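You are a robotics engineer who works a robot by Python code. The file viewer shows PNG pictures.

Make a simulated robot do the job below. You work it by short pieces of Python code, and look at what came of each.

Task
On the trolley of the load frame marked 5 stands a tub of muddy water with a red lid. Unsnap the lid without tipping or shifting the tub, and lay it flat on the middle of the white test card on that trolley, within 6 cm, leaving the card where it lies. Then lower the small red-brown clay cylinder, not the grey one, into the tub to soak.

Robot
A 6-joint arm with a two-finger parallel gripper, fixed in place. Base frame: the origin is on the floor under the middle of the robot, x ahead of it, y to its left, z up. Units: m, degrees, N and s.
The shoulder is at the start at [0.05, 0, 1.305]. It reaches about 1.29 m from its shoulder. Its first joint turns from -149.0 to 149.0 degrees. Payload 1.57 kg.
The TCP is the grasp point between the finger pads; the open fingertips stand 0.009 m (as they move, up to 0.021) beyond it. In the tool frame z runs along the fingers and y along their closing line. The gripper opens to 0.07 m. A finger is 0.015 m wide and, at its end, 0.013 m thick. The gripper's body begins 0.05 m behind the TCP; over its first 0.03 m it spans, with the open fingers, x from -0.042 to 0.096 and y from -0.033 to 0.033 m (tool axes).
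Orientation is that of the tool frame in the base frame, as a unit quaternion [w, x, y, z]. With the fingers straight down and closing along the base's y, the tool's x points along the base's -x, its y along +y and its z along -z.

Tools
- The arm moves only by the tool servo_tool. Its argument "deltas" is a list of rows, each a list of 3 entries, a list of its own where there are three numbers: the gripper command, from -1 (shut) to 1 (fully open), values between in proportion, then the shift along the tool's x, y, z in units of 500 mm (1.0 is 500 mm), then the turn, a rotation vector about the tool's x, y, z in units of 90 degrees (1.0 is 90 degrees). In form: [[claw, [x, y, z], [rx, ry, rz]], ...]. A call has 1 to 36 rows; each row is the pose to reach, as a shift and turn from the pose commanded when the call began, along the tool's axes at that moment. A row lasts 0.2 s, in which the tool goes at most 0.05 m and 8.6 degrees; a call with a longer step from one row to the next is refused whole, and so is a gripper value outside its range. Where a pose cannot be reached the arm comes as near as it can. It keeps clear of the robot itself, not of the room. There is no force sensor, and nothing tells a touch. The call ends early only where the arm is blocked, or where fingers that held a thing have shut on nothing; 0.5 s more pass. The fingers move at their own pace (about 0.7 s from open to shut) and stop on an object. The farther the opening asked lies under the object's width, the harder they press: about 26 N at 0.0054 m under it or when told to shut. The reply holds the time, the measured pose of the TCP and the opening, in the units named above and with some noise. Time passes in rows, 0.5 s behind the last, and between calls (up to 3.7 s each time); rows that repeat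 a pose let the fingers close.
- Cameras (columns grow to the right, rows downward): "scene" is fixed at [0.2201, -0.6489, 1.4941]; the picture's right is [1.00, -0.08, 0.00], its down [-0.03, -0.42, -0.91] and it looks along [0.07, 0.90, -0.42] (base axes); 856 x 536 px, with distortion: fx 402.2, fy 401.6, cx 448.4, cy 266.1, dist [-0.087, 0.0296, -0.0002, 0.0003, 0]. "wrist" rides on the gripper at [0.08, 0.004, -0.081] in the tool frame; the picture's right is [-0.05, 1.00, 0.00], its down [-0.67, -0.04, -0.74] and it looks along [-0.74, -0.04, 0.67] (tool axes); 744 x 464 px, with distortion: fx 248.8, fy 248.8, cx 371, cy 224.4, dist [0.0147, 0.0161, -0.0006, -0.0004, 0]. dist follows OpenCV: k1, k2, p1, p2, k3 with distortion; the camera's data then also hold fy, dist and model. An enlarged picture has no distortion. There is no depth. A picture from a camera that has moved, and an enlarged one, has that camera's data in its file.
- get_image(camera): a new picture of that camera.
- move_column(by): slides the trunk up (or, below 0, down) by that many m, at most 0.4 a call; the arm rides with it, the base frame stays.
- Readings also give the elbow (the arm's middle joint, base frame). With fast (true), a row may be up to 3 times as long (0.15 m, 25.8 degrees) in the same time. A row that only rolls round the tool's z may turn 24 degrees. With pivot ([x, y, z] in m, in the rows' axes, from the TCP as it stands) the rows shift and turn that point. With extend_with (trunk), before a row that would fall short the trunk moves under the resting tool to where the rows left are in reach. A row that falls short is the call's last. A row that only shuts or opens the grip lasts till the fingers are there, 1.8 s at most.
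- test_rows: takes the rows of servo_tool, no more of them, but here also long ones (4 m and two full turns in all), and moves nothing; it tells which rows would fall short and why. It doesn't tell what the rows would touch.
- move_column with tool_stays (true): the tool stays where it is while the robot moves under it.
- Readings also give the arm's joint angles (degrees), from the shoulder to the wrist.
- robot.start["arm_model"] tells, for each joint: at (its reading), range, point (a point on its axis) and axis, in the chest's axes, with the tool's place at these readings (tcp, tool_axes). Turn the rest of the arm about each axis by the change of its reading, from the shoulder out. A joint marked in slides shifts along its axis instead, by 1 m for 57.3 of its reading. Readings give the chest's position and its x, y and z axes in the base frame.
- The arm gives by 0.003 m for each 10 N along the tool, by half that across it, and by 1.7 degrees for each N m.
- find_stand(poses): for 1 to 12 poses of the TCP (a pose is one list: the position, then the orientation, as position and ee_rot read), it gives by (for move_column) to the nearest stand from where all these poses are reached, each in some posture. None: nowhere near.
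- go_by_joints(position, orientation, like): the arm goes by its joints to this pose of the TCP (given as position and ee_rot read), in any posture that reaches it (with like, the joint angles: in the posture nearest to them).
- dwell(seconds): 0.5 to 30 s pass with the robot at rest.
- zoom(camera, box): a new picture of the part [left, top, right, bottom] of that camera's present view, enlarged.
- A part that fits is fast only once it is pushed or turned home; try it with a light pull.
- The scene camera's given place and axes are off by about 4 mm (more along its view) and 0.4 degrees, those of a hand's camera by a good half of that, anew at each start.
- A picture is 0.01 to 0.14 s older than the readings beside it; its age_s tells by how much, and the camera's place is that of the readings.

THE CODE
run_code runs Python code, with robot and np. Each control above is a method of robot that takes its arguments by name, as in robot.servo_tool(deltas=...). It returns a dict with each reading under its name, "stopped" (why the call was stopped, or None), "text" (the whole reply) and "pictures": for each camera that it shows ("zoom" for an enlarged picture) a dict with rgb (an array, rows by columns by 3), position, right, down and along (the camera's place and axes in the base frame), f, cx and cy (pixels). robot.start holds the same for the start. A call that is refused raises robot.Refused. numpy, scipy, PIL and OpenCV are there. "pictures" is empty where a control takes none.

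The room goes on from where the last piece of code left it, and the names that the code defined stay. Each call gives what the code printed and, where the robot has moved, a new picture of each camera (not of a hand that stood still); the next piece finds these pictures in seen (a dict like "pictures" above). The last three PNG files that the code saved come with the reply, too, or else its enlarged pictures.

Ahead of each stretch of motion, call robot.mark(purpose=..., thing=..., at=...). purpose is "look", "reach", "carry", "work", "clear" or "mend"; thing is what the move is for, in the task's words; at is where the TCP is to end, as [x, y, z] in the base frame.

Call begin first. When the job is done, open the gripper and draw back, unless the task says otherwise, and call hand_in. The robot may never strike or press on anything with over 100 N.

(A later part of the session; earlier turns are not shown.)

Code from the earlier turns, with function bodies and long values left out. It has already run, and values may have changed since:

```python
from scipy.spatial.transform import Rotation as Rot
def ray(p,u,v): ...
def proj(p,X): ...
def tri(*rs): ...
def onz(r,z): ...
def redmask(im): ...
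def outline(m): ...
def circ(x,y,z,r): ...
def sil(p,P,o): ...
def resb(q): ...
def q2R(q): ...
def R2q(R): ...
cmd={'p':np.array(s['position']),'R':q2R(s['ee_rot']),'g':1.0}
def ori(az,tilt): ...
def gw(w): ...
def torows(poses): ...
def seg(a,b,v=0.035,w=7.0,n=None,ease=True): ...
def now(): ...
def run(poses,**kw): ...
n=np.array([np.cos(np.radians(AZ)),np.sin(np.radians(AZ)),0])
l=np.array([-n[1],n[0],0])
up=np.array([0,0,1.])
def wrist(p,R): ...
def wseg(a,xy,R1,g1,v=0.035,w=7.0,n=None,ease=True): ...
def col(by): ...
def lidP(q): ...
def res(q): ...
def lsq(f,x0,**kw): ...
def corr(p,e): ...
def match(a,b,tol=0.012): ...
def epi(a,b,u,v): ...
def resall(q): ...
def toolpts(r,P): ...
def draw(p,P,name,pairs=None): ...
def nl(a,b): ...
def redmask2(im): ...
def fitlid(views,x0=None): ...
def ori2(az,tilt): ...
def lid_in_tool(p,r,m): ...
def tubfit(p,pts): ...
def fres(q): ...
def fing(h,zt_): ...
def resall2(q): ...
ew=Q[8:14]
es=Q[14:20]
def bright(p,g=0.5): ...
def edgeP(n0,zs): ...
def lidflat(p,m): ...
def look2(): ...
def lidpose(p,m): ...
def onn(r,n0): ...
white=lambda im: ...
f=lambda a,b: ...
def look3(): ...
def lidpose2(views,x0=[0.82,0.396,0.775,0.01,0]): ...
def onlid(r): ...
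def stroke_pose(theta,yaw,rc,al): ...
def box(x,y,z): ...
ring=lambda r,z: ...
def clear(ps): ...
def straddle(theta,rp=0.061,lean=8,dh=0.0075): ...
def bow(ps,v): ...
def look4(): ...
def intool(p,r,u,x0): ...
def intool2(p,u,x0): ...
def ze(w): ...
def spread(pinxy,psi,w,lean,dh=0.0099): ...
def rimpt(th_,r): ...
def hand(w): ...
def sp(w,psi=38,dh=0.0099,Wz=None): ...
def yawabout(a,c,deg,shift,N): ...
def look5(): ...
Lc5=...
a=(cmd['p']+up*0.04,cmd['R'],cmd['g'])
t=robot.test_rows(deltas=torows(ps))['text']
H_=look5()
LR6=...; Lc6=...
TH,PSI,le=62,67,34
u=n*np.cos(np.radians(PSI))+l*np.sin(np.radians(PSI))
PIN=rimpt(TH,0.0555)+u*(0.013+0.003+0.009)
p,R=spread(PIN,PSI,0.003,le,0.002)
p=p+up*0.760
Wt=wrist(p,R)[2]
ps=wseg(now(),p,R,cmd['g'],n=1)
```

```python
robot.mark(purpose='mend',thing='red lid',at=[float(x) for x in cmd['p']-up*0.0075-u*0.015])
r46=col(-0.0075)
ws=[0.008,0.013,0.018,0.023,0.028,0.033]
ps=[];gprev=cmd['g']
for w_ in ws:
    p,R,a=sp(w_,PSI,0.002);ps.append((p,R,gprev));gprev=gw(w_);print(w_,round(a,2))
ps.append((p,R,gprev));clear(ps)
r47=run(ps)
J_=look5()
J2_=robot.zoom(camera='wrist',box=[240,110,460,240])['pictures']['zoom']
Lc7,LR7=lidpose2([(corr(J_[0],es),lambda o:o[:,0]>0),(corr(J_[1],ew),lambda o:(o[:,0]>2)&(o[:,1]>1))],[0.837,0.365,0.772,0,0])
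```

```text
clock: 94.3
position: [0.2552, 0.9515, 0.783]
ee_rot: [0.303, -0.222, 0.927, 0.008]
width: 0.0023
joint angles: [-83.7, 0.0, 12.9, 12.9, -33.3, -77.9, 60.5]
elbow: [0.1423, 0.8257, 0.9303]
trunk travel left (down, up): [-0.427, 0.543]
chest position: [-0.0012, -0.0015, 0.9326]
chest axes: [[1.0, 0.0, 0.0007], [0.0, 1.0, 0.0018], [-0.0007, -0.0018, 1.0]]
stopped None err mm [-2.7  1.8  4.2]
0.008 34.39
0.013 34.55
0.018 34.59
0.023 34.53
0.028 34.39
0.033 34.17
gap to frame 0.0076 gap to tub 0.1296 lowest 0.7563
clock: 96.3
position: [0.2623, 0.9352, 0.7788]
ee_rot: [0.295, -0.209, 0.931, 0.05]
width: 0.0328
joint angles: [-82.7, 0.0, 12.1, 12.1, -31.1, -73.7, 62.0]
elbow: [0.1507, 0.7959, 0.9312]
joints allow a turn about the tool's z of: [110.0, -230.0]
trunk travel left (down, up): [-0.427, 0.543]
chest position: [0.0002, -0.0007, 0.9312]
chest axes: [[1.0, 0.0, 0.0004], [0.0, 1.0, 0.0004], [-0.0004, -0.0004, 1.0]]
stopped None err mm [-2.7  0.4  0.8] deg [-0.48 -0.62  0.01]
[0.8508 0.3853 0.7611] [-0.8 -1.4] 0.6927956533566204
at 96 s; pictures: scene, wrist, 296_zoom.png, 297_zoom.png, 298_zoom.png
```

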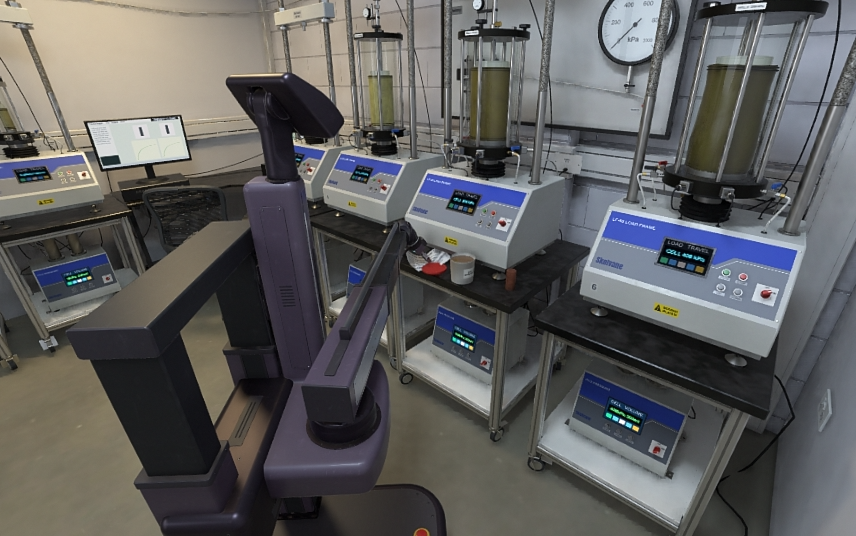

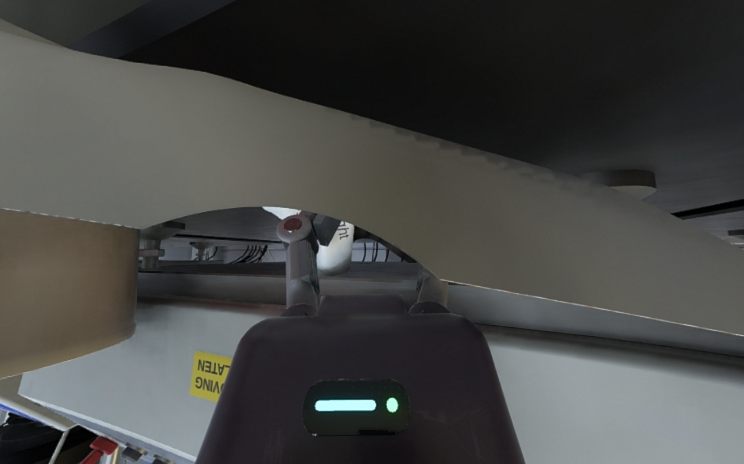

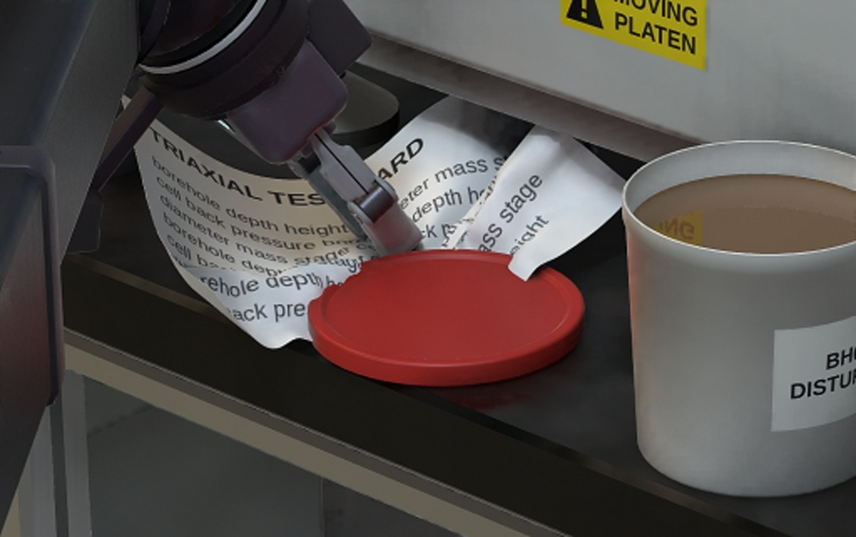

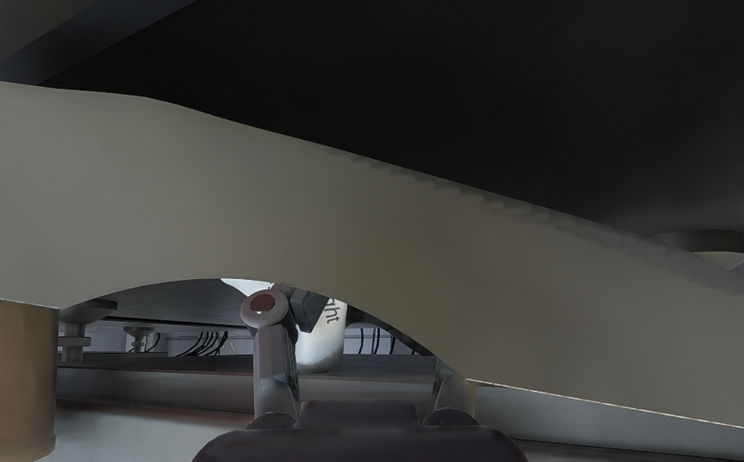

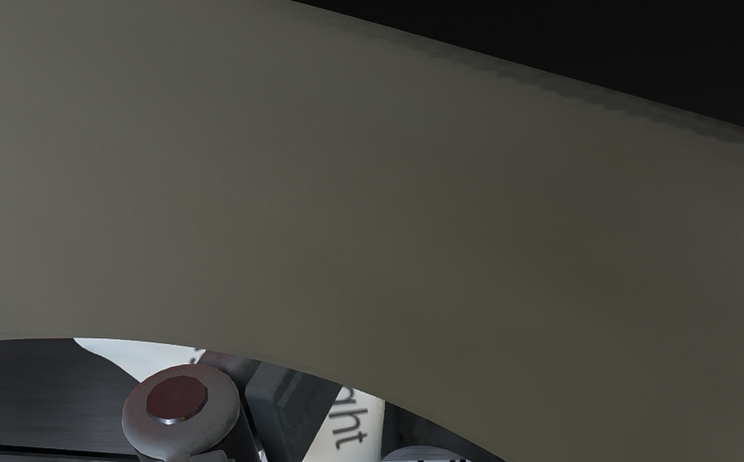

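```python
ws=[0.038,0.043,0.048,0.053,0.058]
ps=[];gprev=cmd['g']
for i,w_ in enumerate(ws):
    p,R,a=sp(w_,PSI,0.002,Wt+0.0003*(i+1));ps.append((p,R,gprev));gprev=gw(w_);print(w_,round(a,2))
ps.append((p,R,gprev));clear(ps)
robot.mark(purpose='mend',thing='red lid',at=[float(x) for x in p])
r48=run(ps)
K_=look5()
```

```text
0.038 33.7
0.043 33.13
0.048 32.44
0.053 31.61
0.058 30.61
gap to frame 0.0112 gap to tub 0.1048 lowest 0.7538
clock: 98.1
position: [0.2713, 0.9261, 0.7723]
ee_rot: [0.263, -0.21, 0.941, 0.047]
width: 0.0593
joint angles: [-81.5, 0.0, 12.0, 12.0, -27.2, -74.6, 60.1]
elbow: [0.1673, 0.7908, 0.9314]
joints allow a turn about the tool's z of: [110.0, -230.0]
trunk travel left (down, up): [-0.427, 0.543]
chest position: [0.0002, -0.0009, 0.9311]
chest axes: [[1.0, 0.0, 0.0004], [0.0, 1.0, 0.0006], [-0.0004, -0.0006, 1.0]]
stopped None err mm [-2.7  1.4  0.5] deg [-0.24 -0.35 -0.22]
at 98 s; pictures: scene, wrist, 301_zoom.png, 302_zoom.png
```

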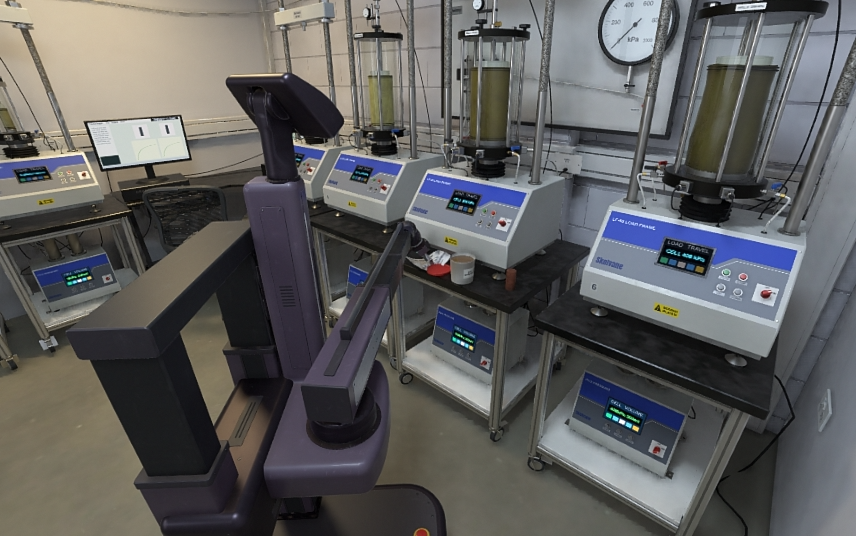

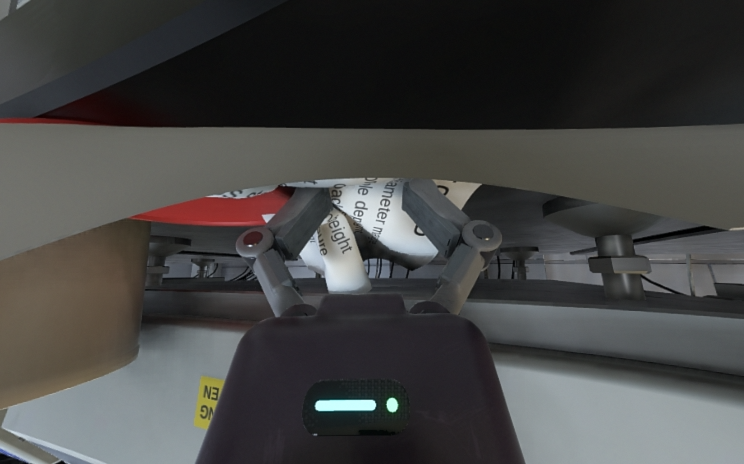

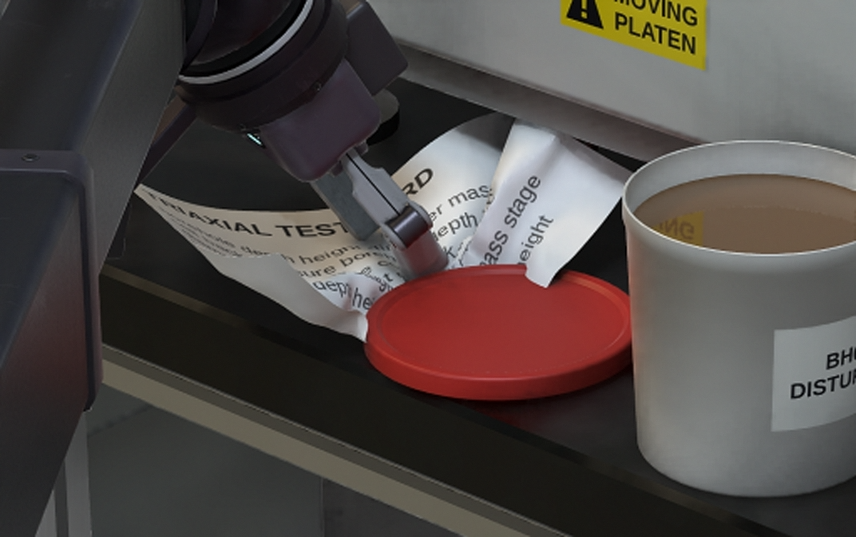

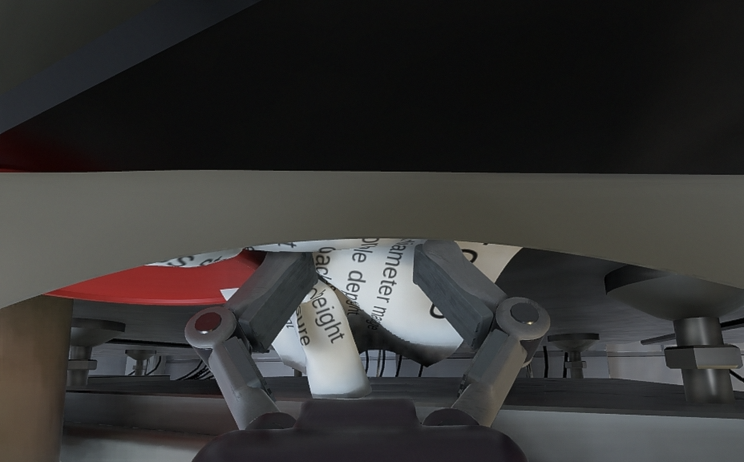

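```python
K1_=robot.zoom(camera='scene',box=[408,245,460,280])['pictures']['zoom']
K2_=robot.zoom(camera='wrist',box=[150,140,450,320])['pictures']['zoom']
print(lidflat(K1_,lambda o:(o[:,1]>330)&(o[:,0]<640)))
```

```text
(array([0.84218853, 0.35165471]), np.float64(3.3952743342719467))
at 98 s; pictures: 304_zoom.png, 305_zoom.png
```

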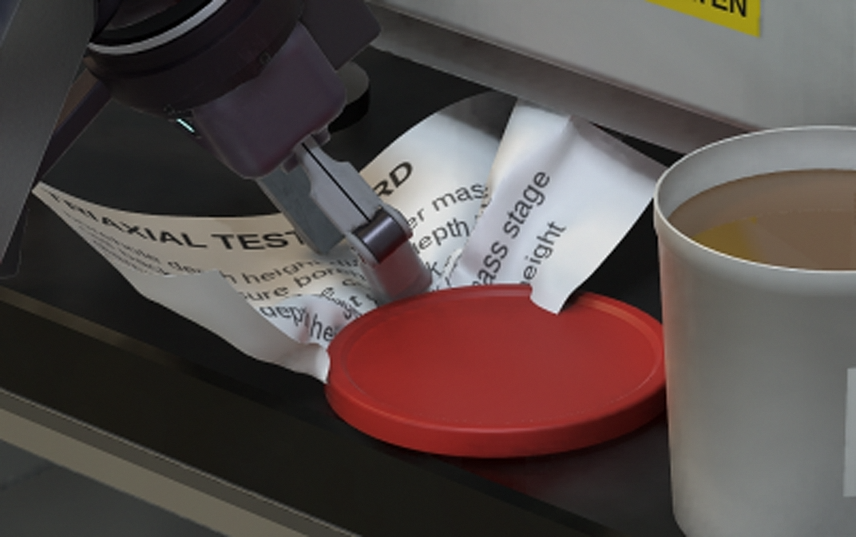

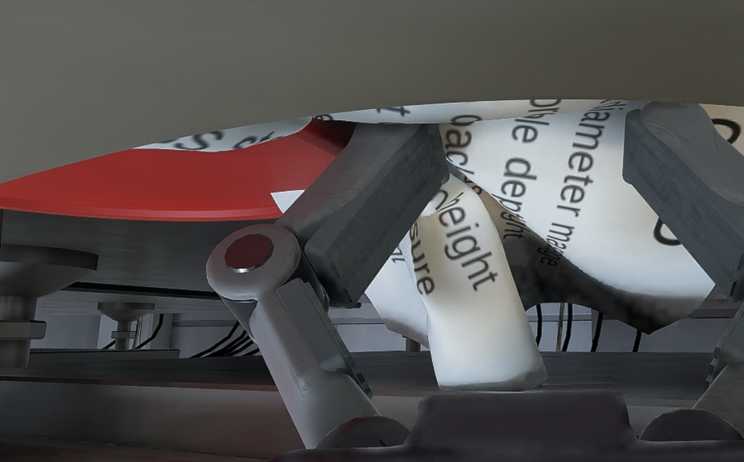

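```python
PIN0=PIN.copy()
ps=[]
for i,w_ in enumerate([0.052,0.046,0.040]):
    PIN=PIN0-u*(0.058-w_)/2
    p,R,a=sp(w_,PSI,0.002,Wt+0.0015-0.001*(i+1));ps.append((p,R,gw(w_+0.006)))
ps.append((p,R,gw(0.040)))
ps+=seg(ps[-1],(p+l*0.032+n*0.006,R,gw(0.040)),n=4);clear(ps)
robot.mark(purpose='mend',thing='white test card',at=[float(x) for x in ps[-1][0]])
r49=run(ps)
L0_=robot.zoom(camera='scene',box=[395,240,470,288])['pictures']['zoom']
robot.mark(purpose='clear',thing='white test card',at=[float(x) for x in cmd['p']+up*0.03])
r50=col(0.03)
L_=look5()
```

```text
gap to frame 0.0124 gap to tub 0.1054 lowest 0.7577
clock: 100.3
position: [0.2486, 0.9501, 0.7796]
ee_rot: [0.293, -0.21, 0.931, 0.05]
width: 0.0396
joint angles: [-83.7, 0.0, 12.5, 12.5, -31.3, -74.3, 62.8]
elbow: [0.1395, 0.8126, 0.9328]
joints allow a turn about the tool's z of: [110.0, -230.0]
trunk travel left (down, up): [-0.427, 0.543]
chest position: [-0.0001, 0.0, 0.9318]
chest axes: [[1.0, 0.0, 0.0003], [0.0, 1.0, 0.0005], [-0.0003, -0.0005, 1.0]]
stopped None err mm [-2.6  0.5  1. ] deg [-0.31 -0.08 -0.25]
clock: 101.2
position: [0.2482, 0.9498, 0.7844]
ee_rot: [0.294, -0.209, 0.931, 0.051]
width: 0.0392
joint angles: [-83.7, 0.0, 12.5, 12.5, -31.2, -74.2, 62.9]
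elbow: [0.1381, 0.8114, 0.9398]
trunk travel left (down, up): [-0.435, 0.535]
chest position: [-0.0004, -0.0003, 0.9382]
chest axes: [[1.0, 0.0, 0.0004], [0.0, 1.0, -0.0006], [-0.0004, 0.0006, 1.0]]
stopped: the held thing left the tool; the commanded pose is now the measured one
stopped the held thing left the tool; the commanded pose is now the measured one err mm [ -3.    0.2 -24.2]
at 101 s; pictures: scene, wrist, 307_zoom.png, 309_zoom.png, 310_zoom.png
```

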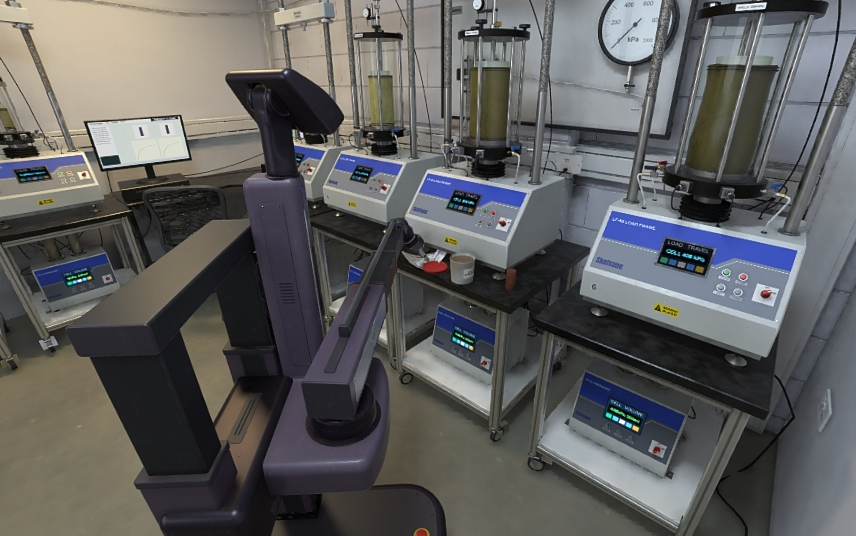

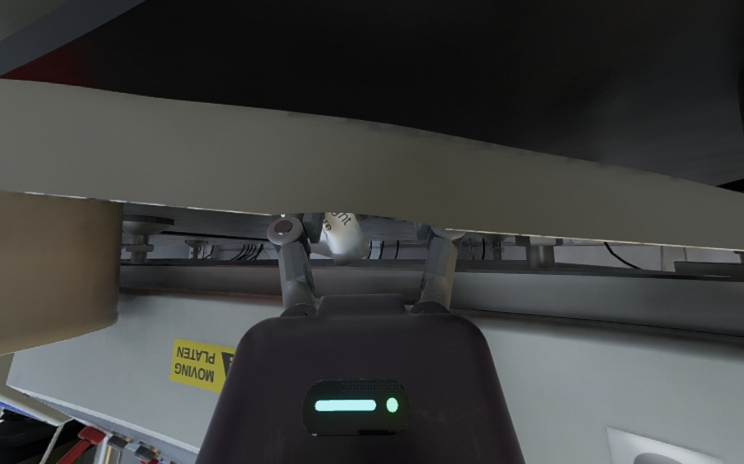

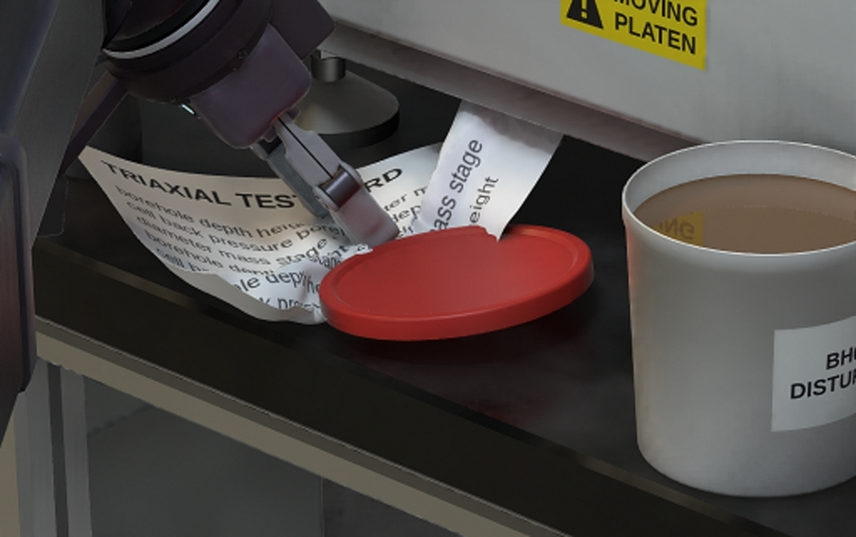

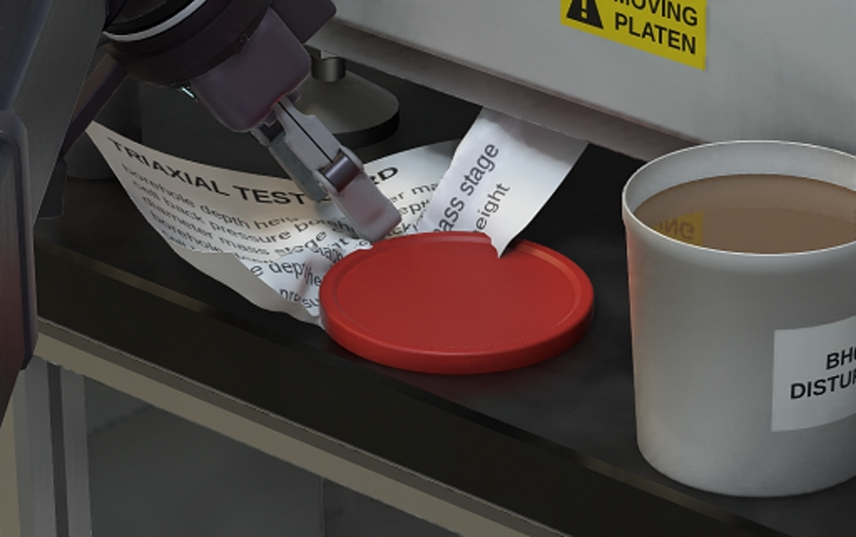

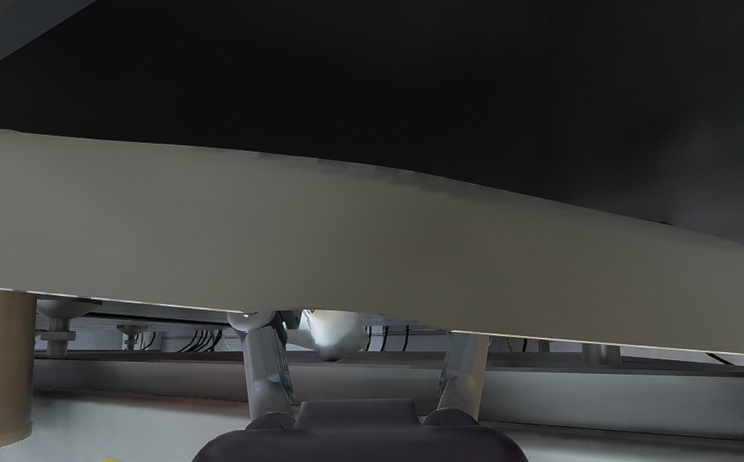

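```python
cmd['p']=np.array(r50['position']);cmd['R']=q2R(r50['ee_rot'])
print(wrist(cmd['p'],cmd['R']))
for dz in (-0.006,-0.005,-0.004,-0.003,-0.002,0,0.002,0.003,0.004,0.005,0.006):
    print(dz,robot.test_rows(deltas=torows([(cmd['p']+up*dz,cmd['R'],cmd['g'])]))['text'][:110])
M1_=robot.zoom(camera='scene',box=[408,245,460,280])['pictures']['zoom']
zc=0.7602
print(lidflat(M1_,lambda o:(o[:,1]>300)&(o[:,0]>290)),lidflat(H_[0],lambda o:(o[:,1]>290)&(o[:,0]>310)))
```

```text
[0.15023989 0.90923624 0.93734315]
-0.006 would fall short: row 1 (row 1: the arm can't take that pose from this posture; short by 0.006 m and 0.0 degre
-0.005 would fall short: row 1 (row 1: the arm can't take that pose from this posture; short by 0.005 m and 0.0 degre
-0.004 would fall short: row 1 (row 1: the arm can't take that pose from this posture; short by 0.004 m and 0.0 degre
-0.003 every row is in reach
-0.002 every row is in reach
0 every row is in reach
0.002 every row is in reach
0.003 every row is in reach
0.004 would fall short: row 1 (row 1: the arm can't take that pose from this posture; short by 0.004 m and 0.0 degre
0.005 would fall short: row 1 (row 1: the arm can't take that pose from this posture; short by 0.005 m and 0.0 degre
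0.006 would fall short: row 1 (row 1: the arm can't take that pose from this posture; short by 0.006 m and 0.0 degre
(array([0.85014919, 0.37799256]), np.float64(3.140067609716783)) (array([0.84736012, 0.38943134]), np.float64(1.8284527206659849))
at 103 s; pictures: scene, wrist, 323_zoom.png
```

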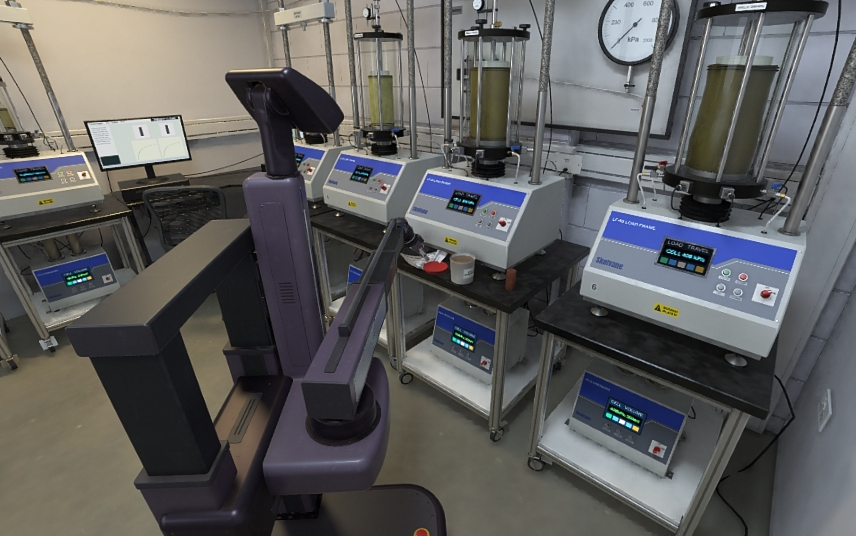

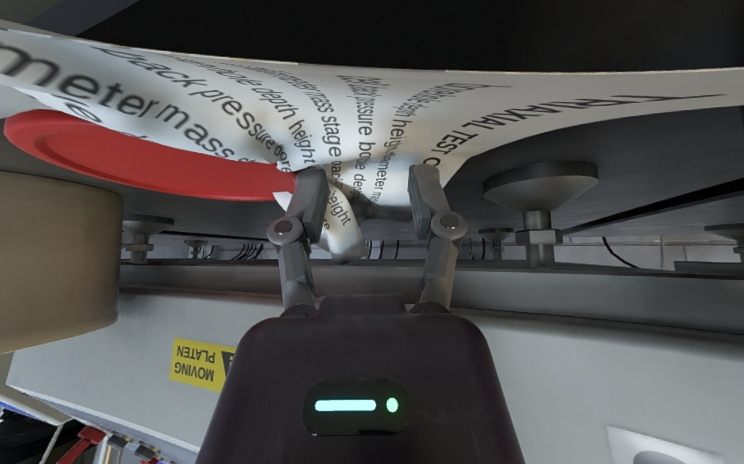

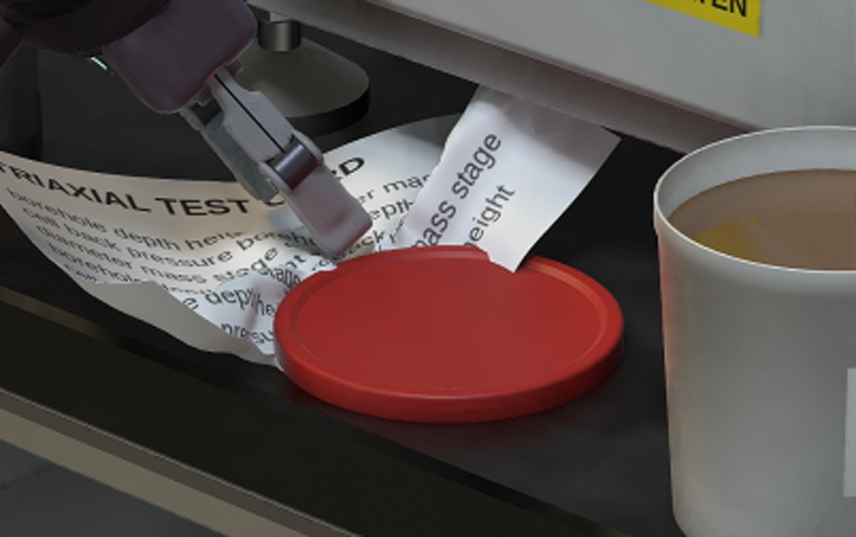

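```python
def spread(pinxy,psi,w,lean,dh=0.0099):
    u=n*np.cos(np.radians(psi))+l*np.sin(np.radians(psi));sg=1 if psi>0 else -1
    y=u*sg;z=-up;x=np.cross(y,z)
    tau=np.arcsin((dh-0.0004)/(w+0.010))
    R=Rot.from_matrix(np.c_[x,y,z])*Rot.from_rotvec([sg*tau,0,0])*Rot.from_rotvec([0,-np.radians(lean),0])
    pin=R.apply([0.0045,sg*(w/2+0.009),ze(w)-0.0035])-up*0.0035
    return np.array([pinxy[0],pinxy[1],0])-pin,R
Lc2=nl(0.8488,0.3752)+up*0.77
tp=cmd['p']+cmd['R'].apply([0.0045,-0.0326,0.015]);v=tp-Lc2;print('pusher now',np.degrees(np.arctan2(v@l,v@n)),np.hypot(v@n,v@l),tp[2])
TH,PSI,le=67,67,34
u=n*np.cos(np.radians(PSI))+l*np.sin(np.radians(PSI))
PIN=rimpt(TH,0.0545)+u*(0.013+0.005+0.009)
p,R=spread(PIN,PSI,0.005,le,0.0028);p=p+up*0.760;Wt=wrist(p,R)[2];clear([(p,R,gw(.005))]);print(Wt)
ps=wseg(now(),p,R,gw(0.005),n=3);ps=[(a,b,gw(0.005)) for a,b,_ in ps];clear(ps)
```

```text
pusher now 77.99757538158532 0.05231177821210616 0.7704228038808218
gap to frame 0.0063 gap to tub 0.1536 lowest 0.7589
0.9341621845213923
gap to frame 0.0063 gap to tub 0.1536 lowest 0.7621
at 103 s; pictures: none, as the robot has not moved
```

```python
def col(by):
    r=robot.move_column(by=float(by));cmd['p']=cmd['p']+up*by
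    print(r['text']);print('stopped',r['stopped'],'err mm',np.round((np.array(r['position'])-cmd['p'])*1000,1))
    if r['stopped']:
        cmd['p']=np.array(r['position']);cmd['R']=q2R(r['ee_rot']);raise RuntimeError('column stopped')
    return r
_run=run
def run(ps,**kw):
    r=_run(ps,**kw)
    if r['stopped']:
        cmd['p']=np.array(r['position']);cmd['R']=q2R(r['ee_rot']);raise RuntimeError('arm stopped')
    return r
robot.mark(purpose='mend',thing='red lid',at=[float(x) for x in p])
col(0.012)
ps=wseg(now(),p,R,gw(0.005),n=2);ps=[(a,b,gw(0.005)) for a,b,_ in ps]
run(ps)
r51=col(Wt-0.0015-wrist(cmd['p'],cmd['R'])[2])
N_=look5()
N2_=robot.zoom(camera='wrist',box=[240,110,460,240])['pictures']['zoom']
```

```text
clock: 103.4
position: [0.2478, 0.951, 0.798]
ee_rot: [0.293, -0.208, 0.932, 0.05]
width: 0.0392
joint angles: [-83.7, 0.0, 12.5, 12.5, -31.1, -74.2, 62.9]
elbow: [0.143, 0.8111, 0.9529]
trunk travel left (down, up): [-0.447, 0.523]
chest position: [-0.0002, 0.0, 0.9509]
chest axes: [[1.0, 0.0, 0.0002], [0.0, 1.0, -0.0002], [-0.0002, 0.0002, 1.0]]
stopped None err mm [-0.4  1.2  1.6]
clock: 104.3
position: [0.261, 0.9448, 0.7997]
ee_rot: [0.298, -0.226, 0.927, -0.013]
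width: 0.0042
joint angles: [-83.3, 0.0, 12.9, 12.9, -33.4, -80.0, 58.9]
elbow: [0.1462, 0.8255, 0.9517]
joints allow a turn about the tool's z of: [110.0, -230.0]
trunk travel left (down, up): [-0.447, 0.523]
chest position: [0.0005, -0.0001, 0.9516]
chest axes: [[1.0, 0.0, 0.0003], [0.0, 1.0, 0.0], [-0.0003, 0.0, 1.0]]
stopped None err mm [-0.3  1.7  2.7] deg [-0.13  0.34 -0.07]
clock: 105.0
position: [0.2606, 0.9445, 0.7833]
ee_rot: [0.299, -0.227, 0.927, -0.012]
width: 0.0042
joint angles: [-83.4, 0.0, 12.9, 12.9, -33.6, -79.9, 59.1]
elbow: [0.1484, 0.8244, 0.9344]
trunk travel left (down, up): [-0.43, 0.54]
chest position: [0.0003, -0.0014, 0.9348]
chest axes: [[1.0, 0.0, 0.0004], [0.0, 1.0, 0.0007], [-0.0004, -0.0007, 1.0]]
stopped None err mm [-0.7  1.4  2.9]
at 105 s; pictures: scene, wrist, 328_zoom.png, 329_zoom.png, 330_zoom.png
```

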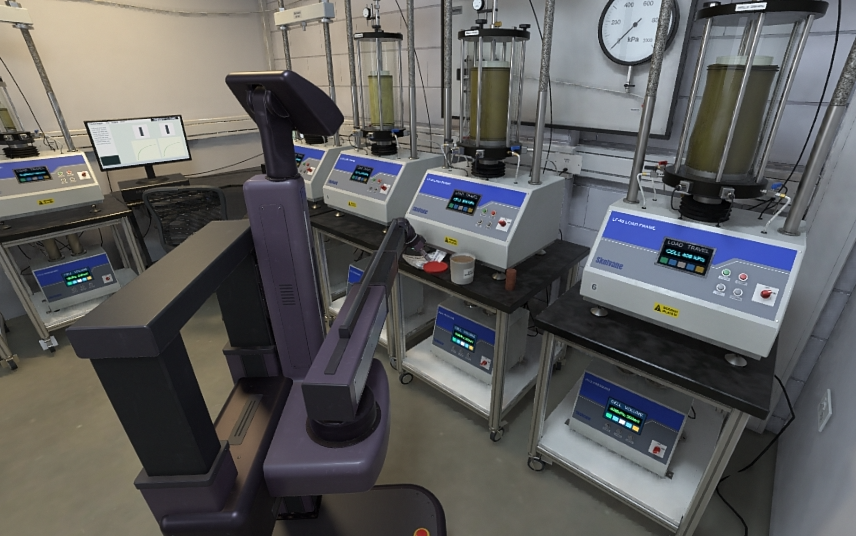

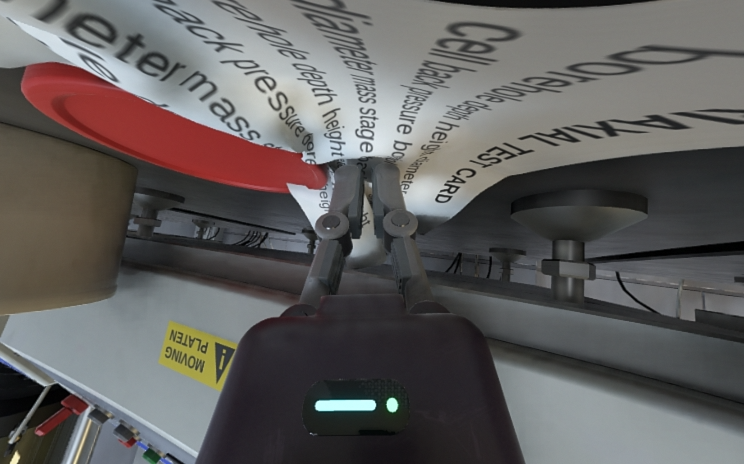

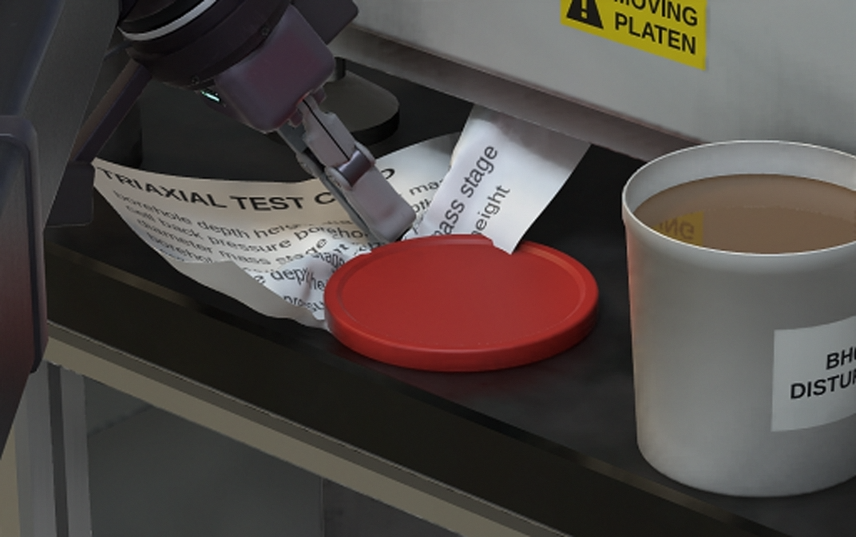

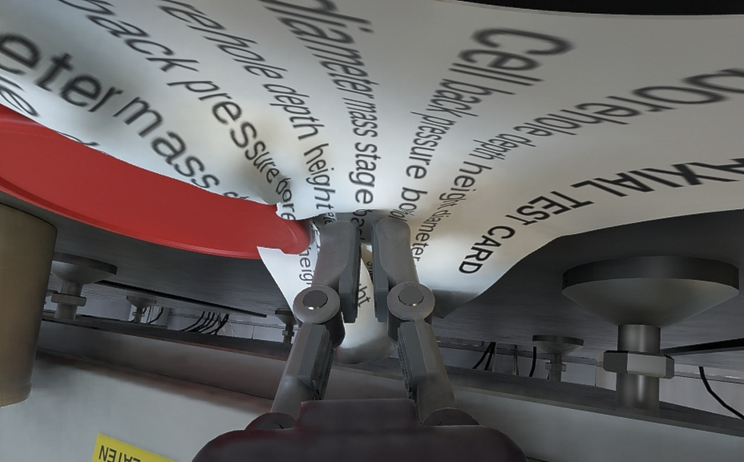

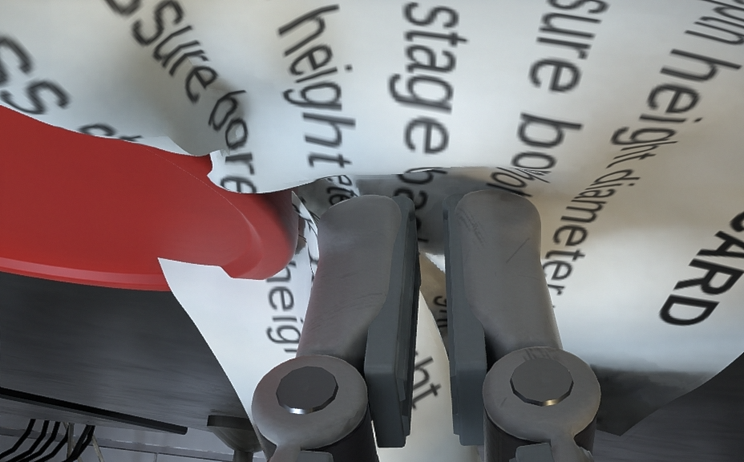

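```python
ws=[0.010,0.015,0.020,0.025,0.030,0.035,0.040]
ps=[];gprev=cmd['g']
for i,w_ in enumerate(ws):
    p,R,a=sp(w_,PSI,min(0.0045,0.0028+0.0006*(i+1)),Wt+0.0015+0.00035*i);ps.append((p,R,gprev));gprev=gw(w_);print(w_,round(a,2))
ps.append((p,R,gprev));clear(ps)
robot.mark(purpose='mend',thing='red lid',at=[float(x) for x in p])
r52=run(ps)
O_=look5()
O2_=robot.zoom(camera='wrist',box=[240,110,460,240])['pictures']['zoom']
```

```text
0.01 33.6
0.015 33.68
0.02 33.67
0.025 33.55
0.03 33.29
0.035 32.91
0.04 32.4
gap to frame 0.0072 gap to tub 0.1172 lowest 0.7535
clock: 106.9
position: [0.2709, 0.9273, 0.7796]
ee_rot: [0.278, -0.214, 0.936, 0.022]
width: 0.0405
joint angles: [-82.0, 0.0, 12.2, 12.2, -29.8, -76.8, 59.8]
elbow: [0.1628, 0.7966, 0.9376]
joints allow a turn about the tool's z of: [110.0, -230.0]
trunk travel left (down, up): [-0.43, 0.54]
chest position: [-0.0009, 0.0001, 0.9356]
chest axes: [[1.0, 0.0, 0.0003], [0.0, 1.0, 0.0002], [-0.0003, -0.0002, 1.0]]
stopped None err mm [0.4 0.8 3.5] deg [-0.19  0.29  0.15]
at 107 s; pictures: scene, wrist, 333_zoom.png, 334_zoom.png, 335_zoom.png
```

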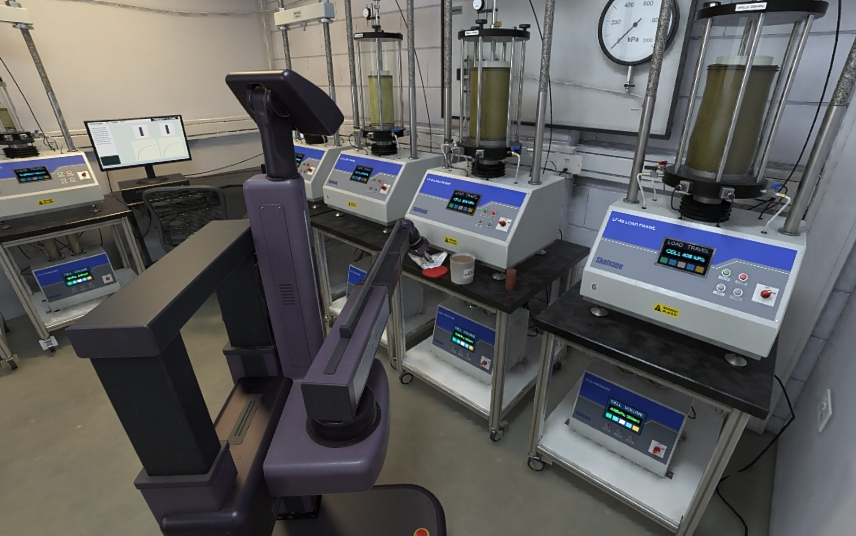

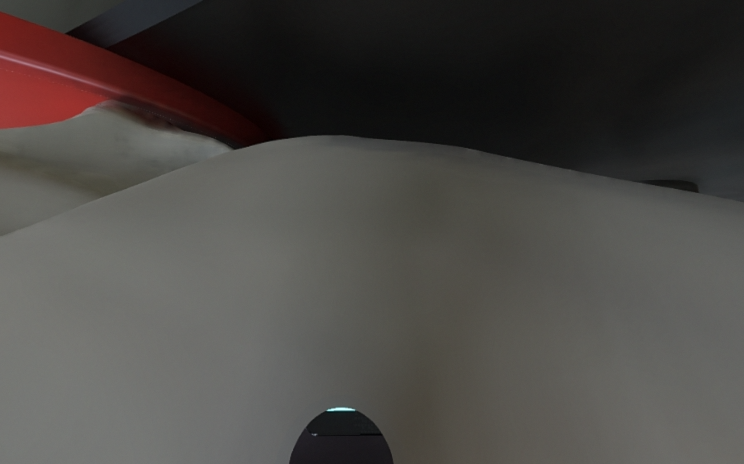

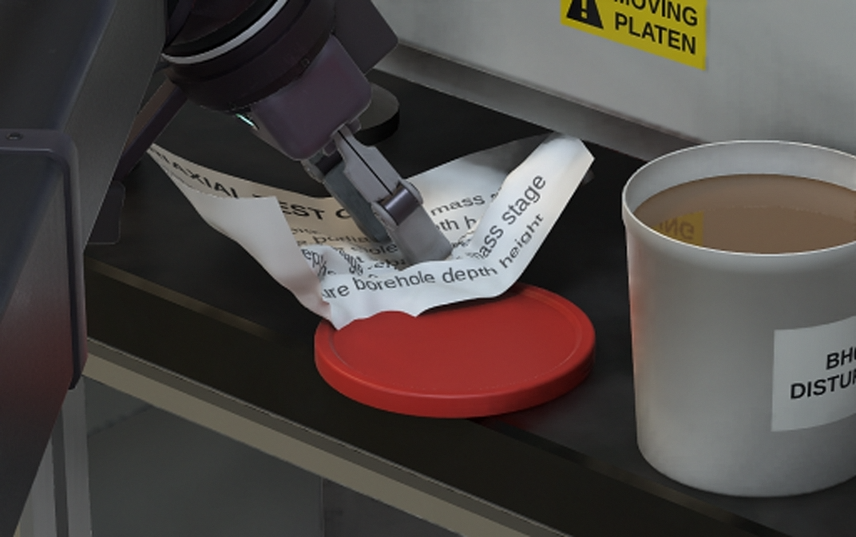

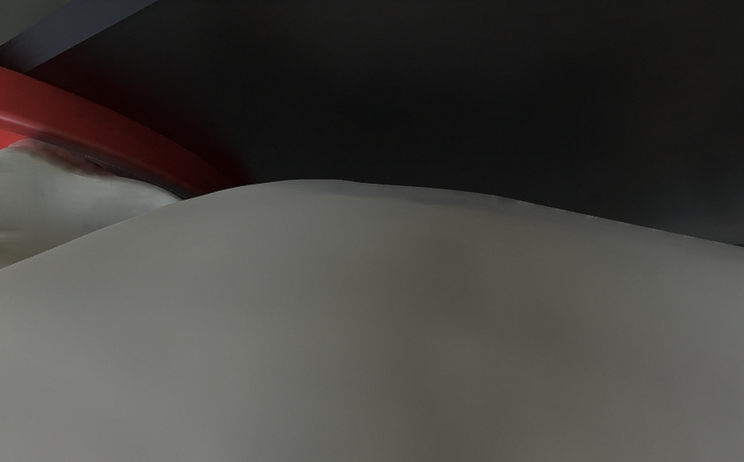

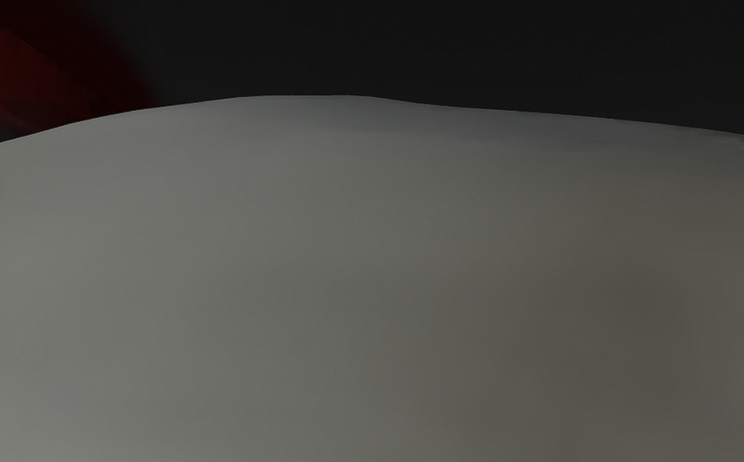

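```python
P_=look5()
P1_=robot.zoom(camera='scene',box=[408,245,460,280])['pictures']['zoom']
print(lidflat(P1_,lambda o:(o[:,1]>400)|(o[:,0]>560)))
P2_=robot.zoom(camera='wrist',box=[0,0,400,250])['pictures']['zoom']
```

```text
(array([0.82018689, 0.35590747]), np.float64(3.61134599366515))
at 107 s; pictures: 338_zoom.png, 339_zoom.png, 340_zoom.png
```

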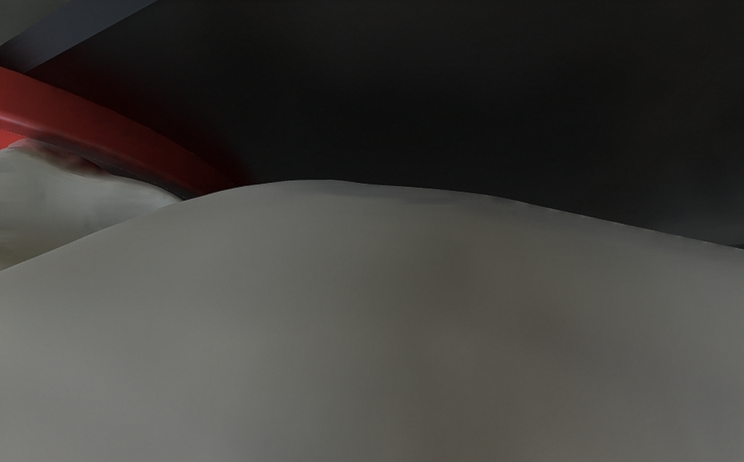

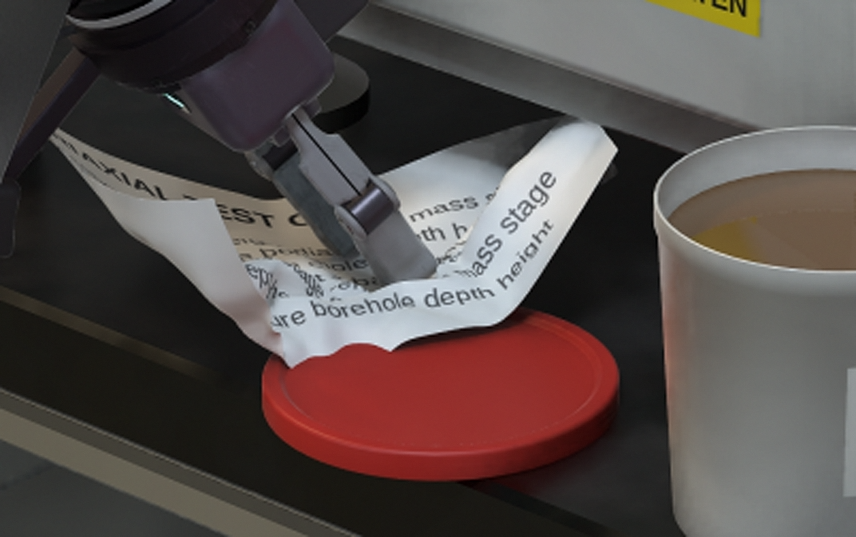

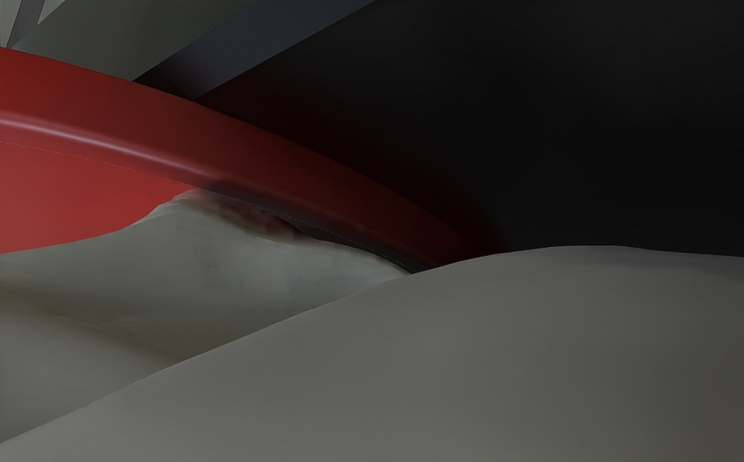

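```python
ps=yawabout(now(),PIN,18,l*0.018+n*0.002,5);clear(ps)
robot.mark(purpose='mend',thing='red lid',at=[float(x) for x in ps[-1][0]])
r53=run(ps)
Q0_=robot.zoom(camera='scene',box=[395,240,470,288])['pictures']['zoom']
print(lidflat(Q0_,lambda o:(o[:,1]>o[:,1].max()-50)))
```

```text
gap to frame 0.0093 gap to tub 0.119 lowest 0.754
clock: 108.7
position: [0.2667, 0.9435, 0.7785]
ee_rot: [0.274, -0.356, 0.891, 0.062]
width: 0.0401
joint angles: [-81.4, 0.0, 12.0, 12.0, -25.1, -68.4, 42.7]
elbow: [0.1699, 0.7897, 0.9366]
joints allow a turn about the tool's z of: [130.0, -210.0]
trunk travel left (down, up): [-0.43, 0.54]
chest position: [0.0002, 0.0, 0.9358]
chest axes: [[1.0, 0.0, 0.0002], [0.0, 1.0, 0.0001], [-0.0002, -0.0001, 1.0]]
stopped None err mm [ 0.2 -0.2  2.4] deg [0.31 0.12 0.21]
(array([0.84608081, 0.3570284 ]), np.float64(2.8917290445743875))
at 109 s; pictures: scene, wrist, 342_zoom.png
```

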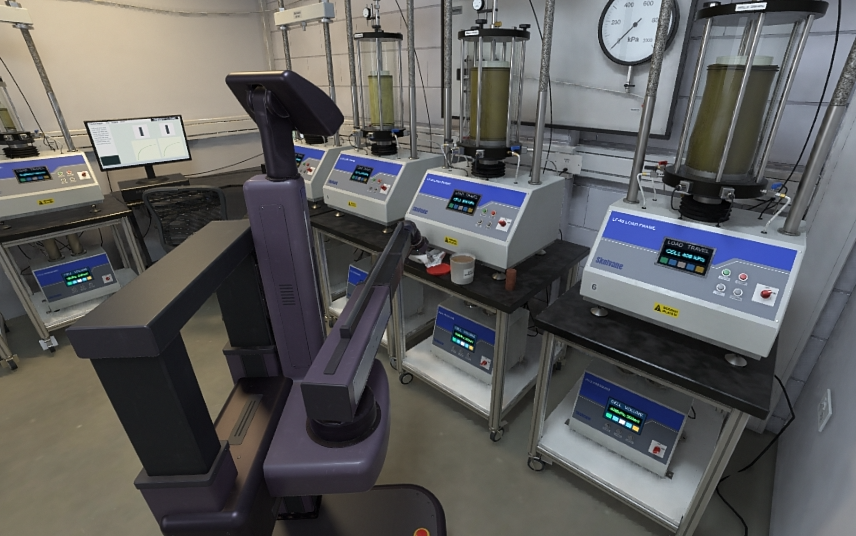

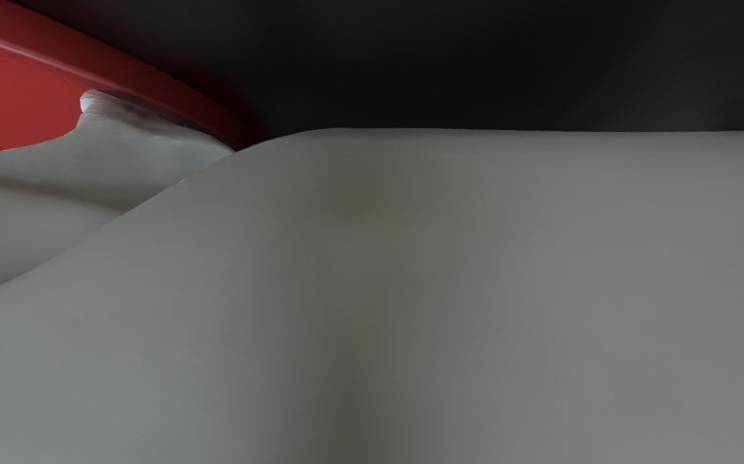

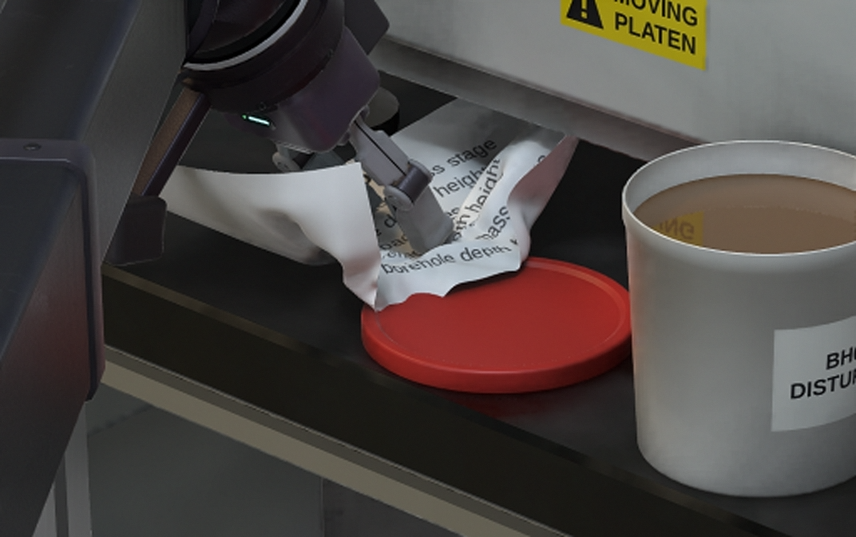

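```python
clear([(cmd['p']+up*z,cmd['R'],cmd['g']) for z in (0.02,0.04,0.06)])
robot.mark(purpose='clear',thing='white test card',at=[float(x) for x in cmd['p']+up*0.06])
try: r54=col(0.06)
except RuntimeError as e: print(e)
Q1_=robot.zoom(camera='scene',box=[395,240,470,288])['pictures']['zoom']
```

```text
gap to frame -0.0004 gap to tub 0.1304 lowest 0.774
clock: 109.8
position: [0.2666, 0.945, 0.8401]
ee_rot: [0.274, -0.356, 0.891, 0.062]
width: 0.0398
joint angles: [-81.4, 0.0, 12.0, 12.0, -25.0, -68.3, 42.7]
elbow: [0.1717, 0.7857, 0.9967]
trunk travel left (down, up): [-0.49, 0.48]
chest position: [0.0003, -0.0003, 0.9963]
chest axes: [[1.0, 0.0, 0.0001], [0.0, 1.0, 0.0003], [-0.0001, -0.0003, 1.0]]
stopped None err mm [0.1 1.3 4. ]
at 110 s; pictures: scene, wrist, 345_zoom.png
```

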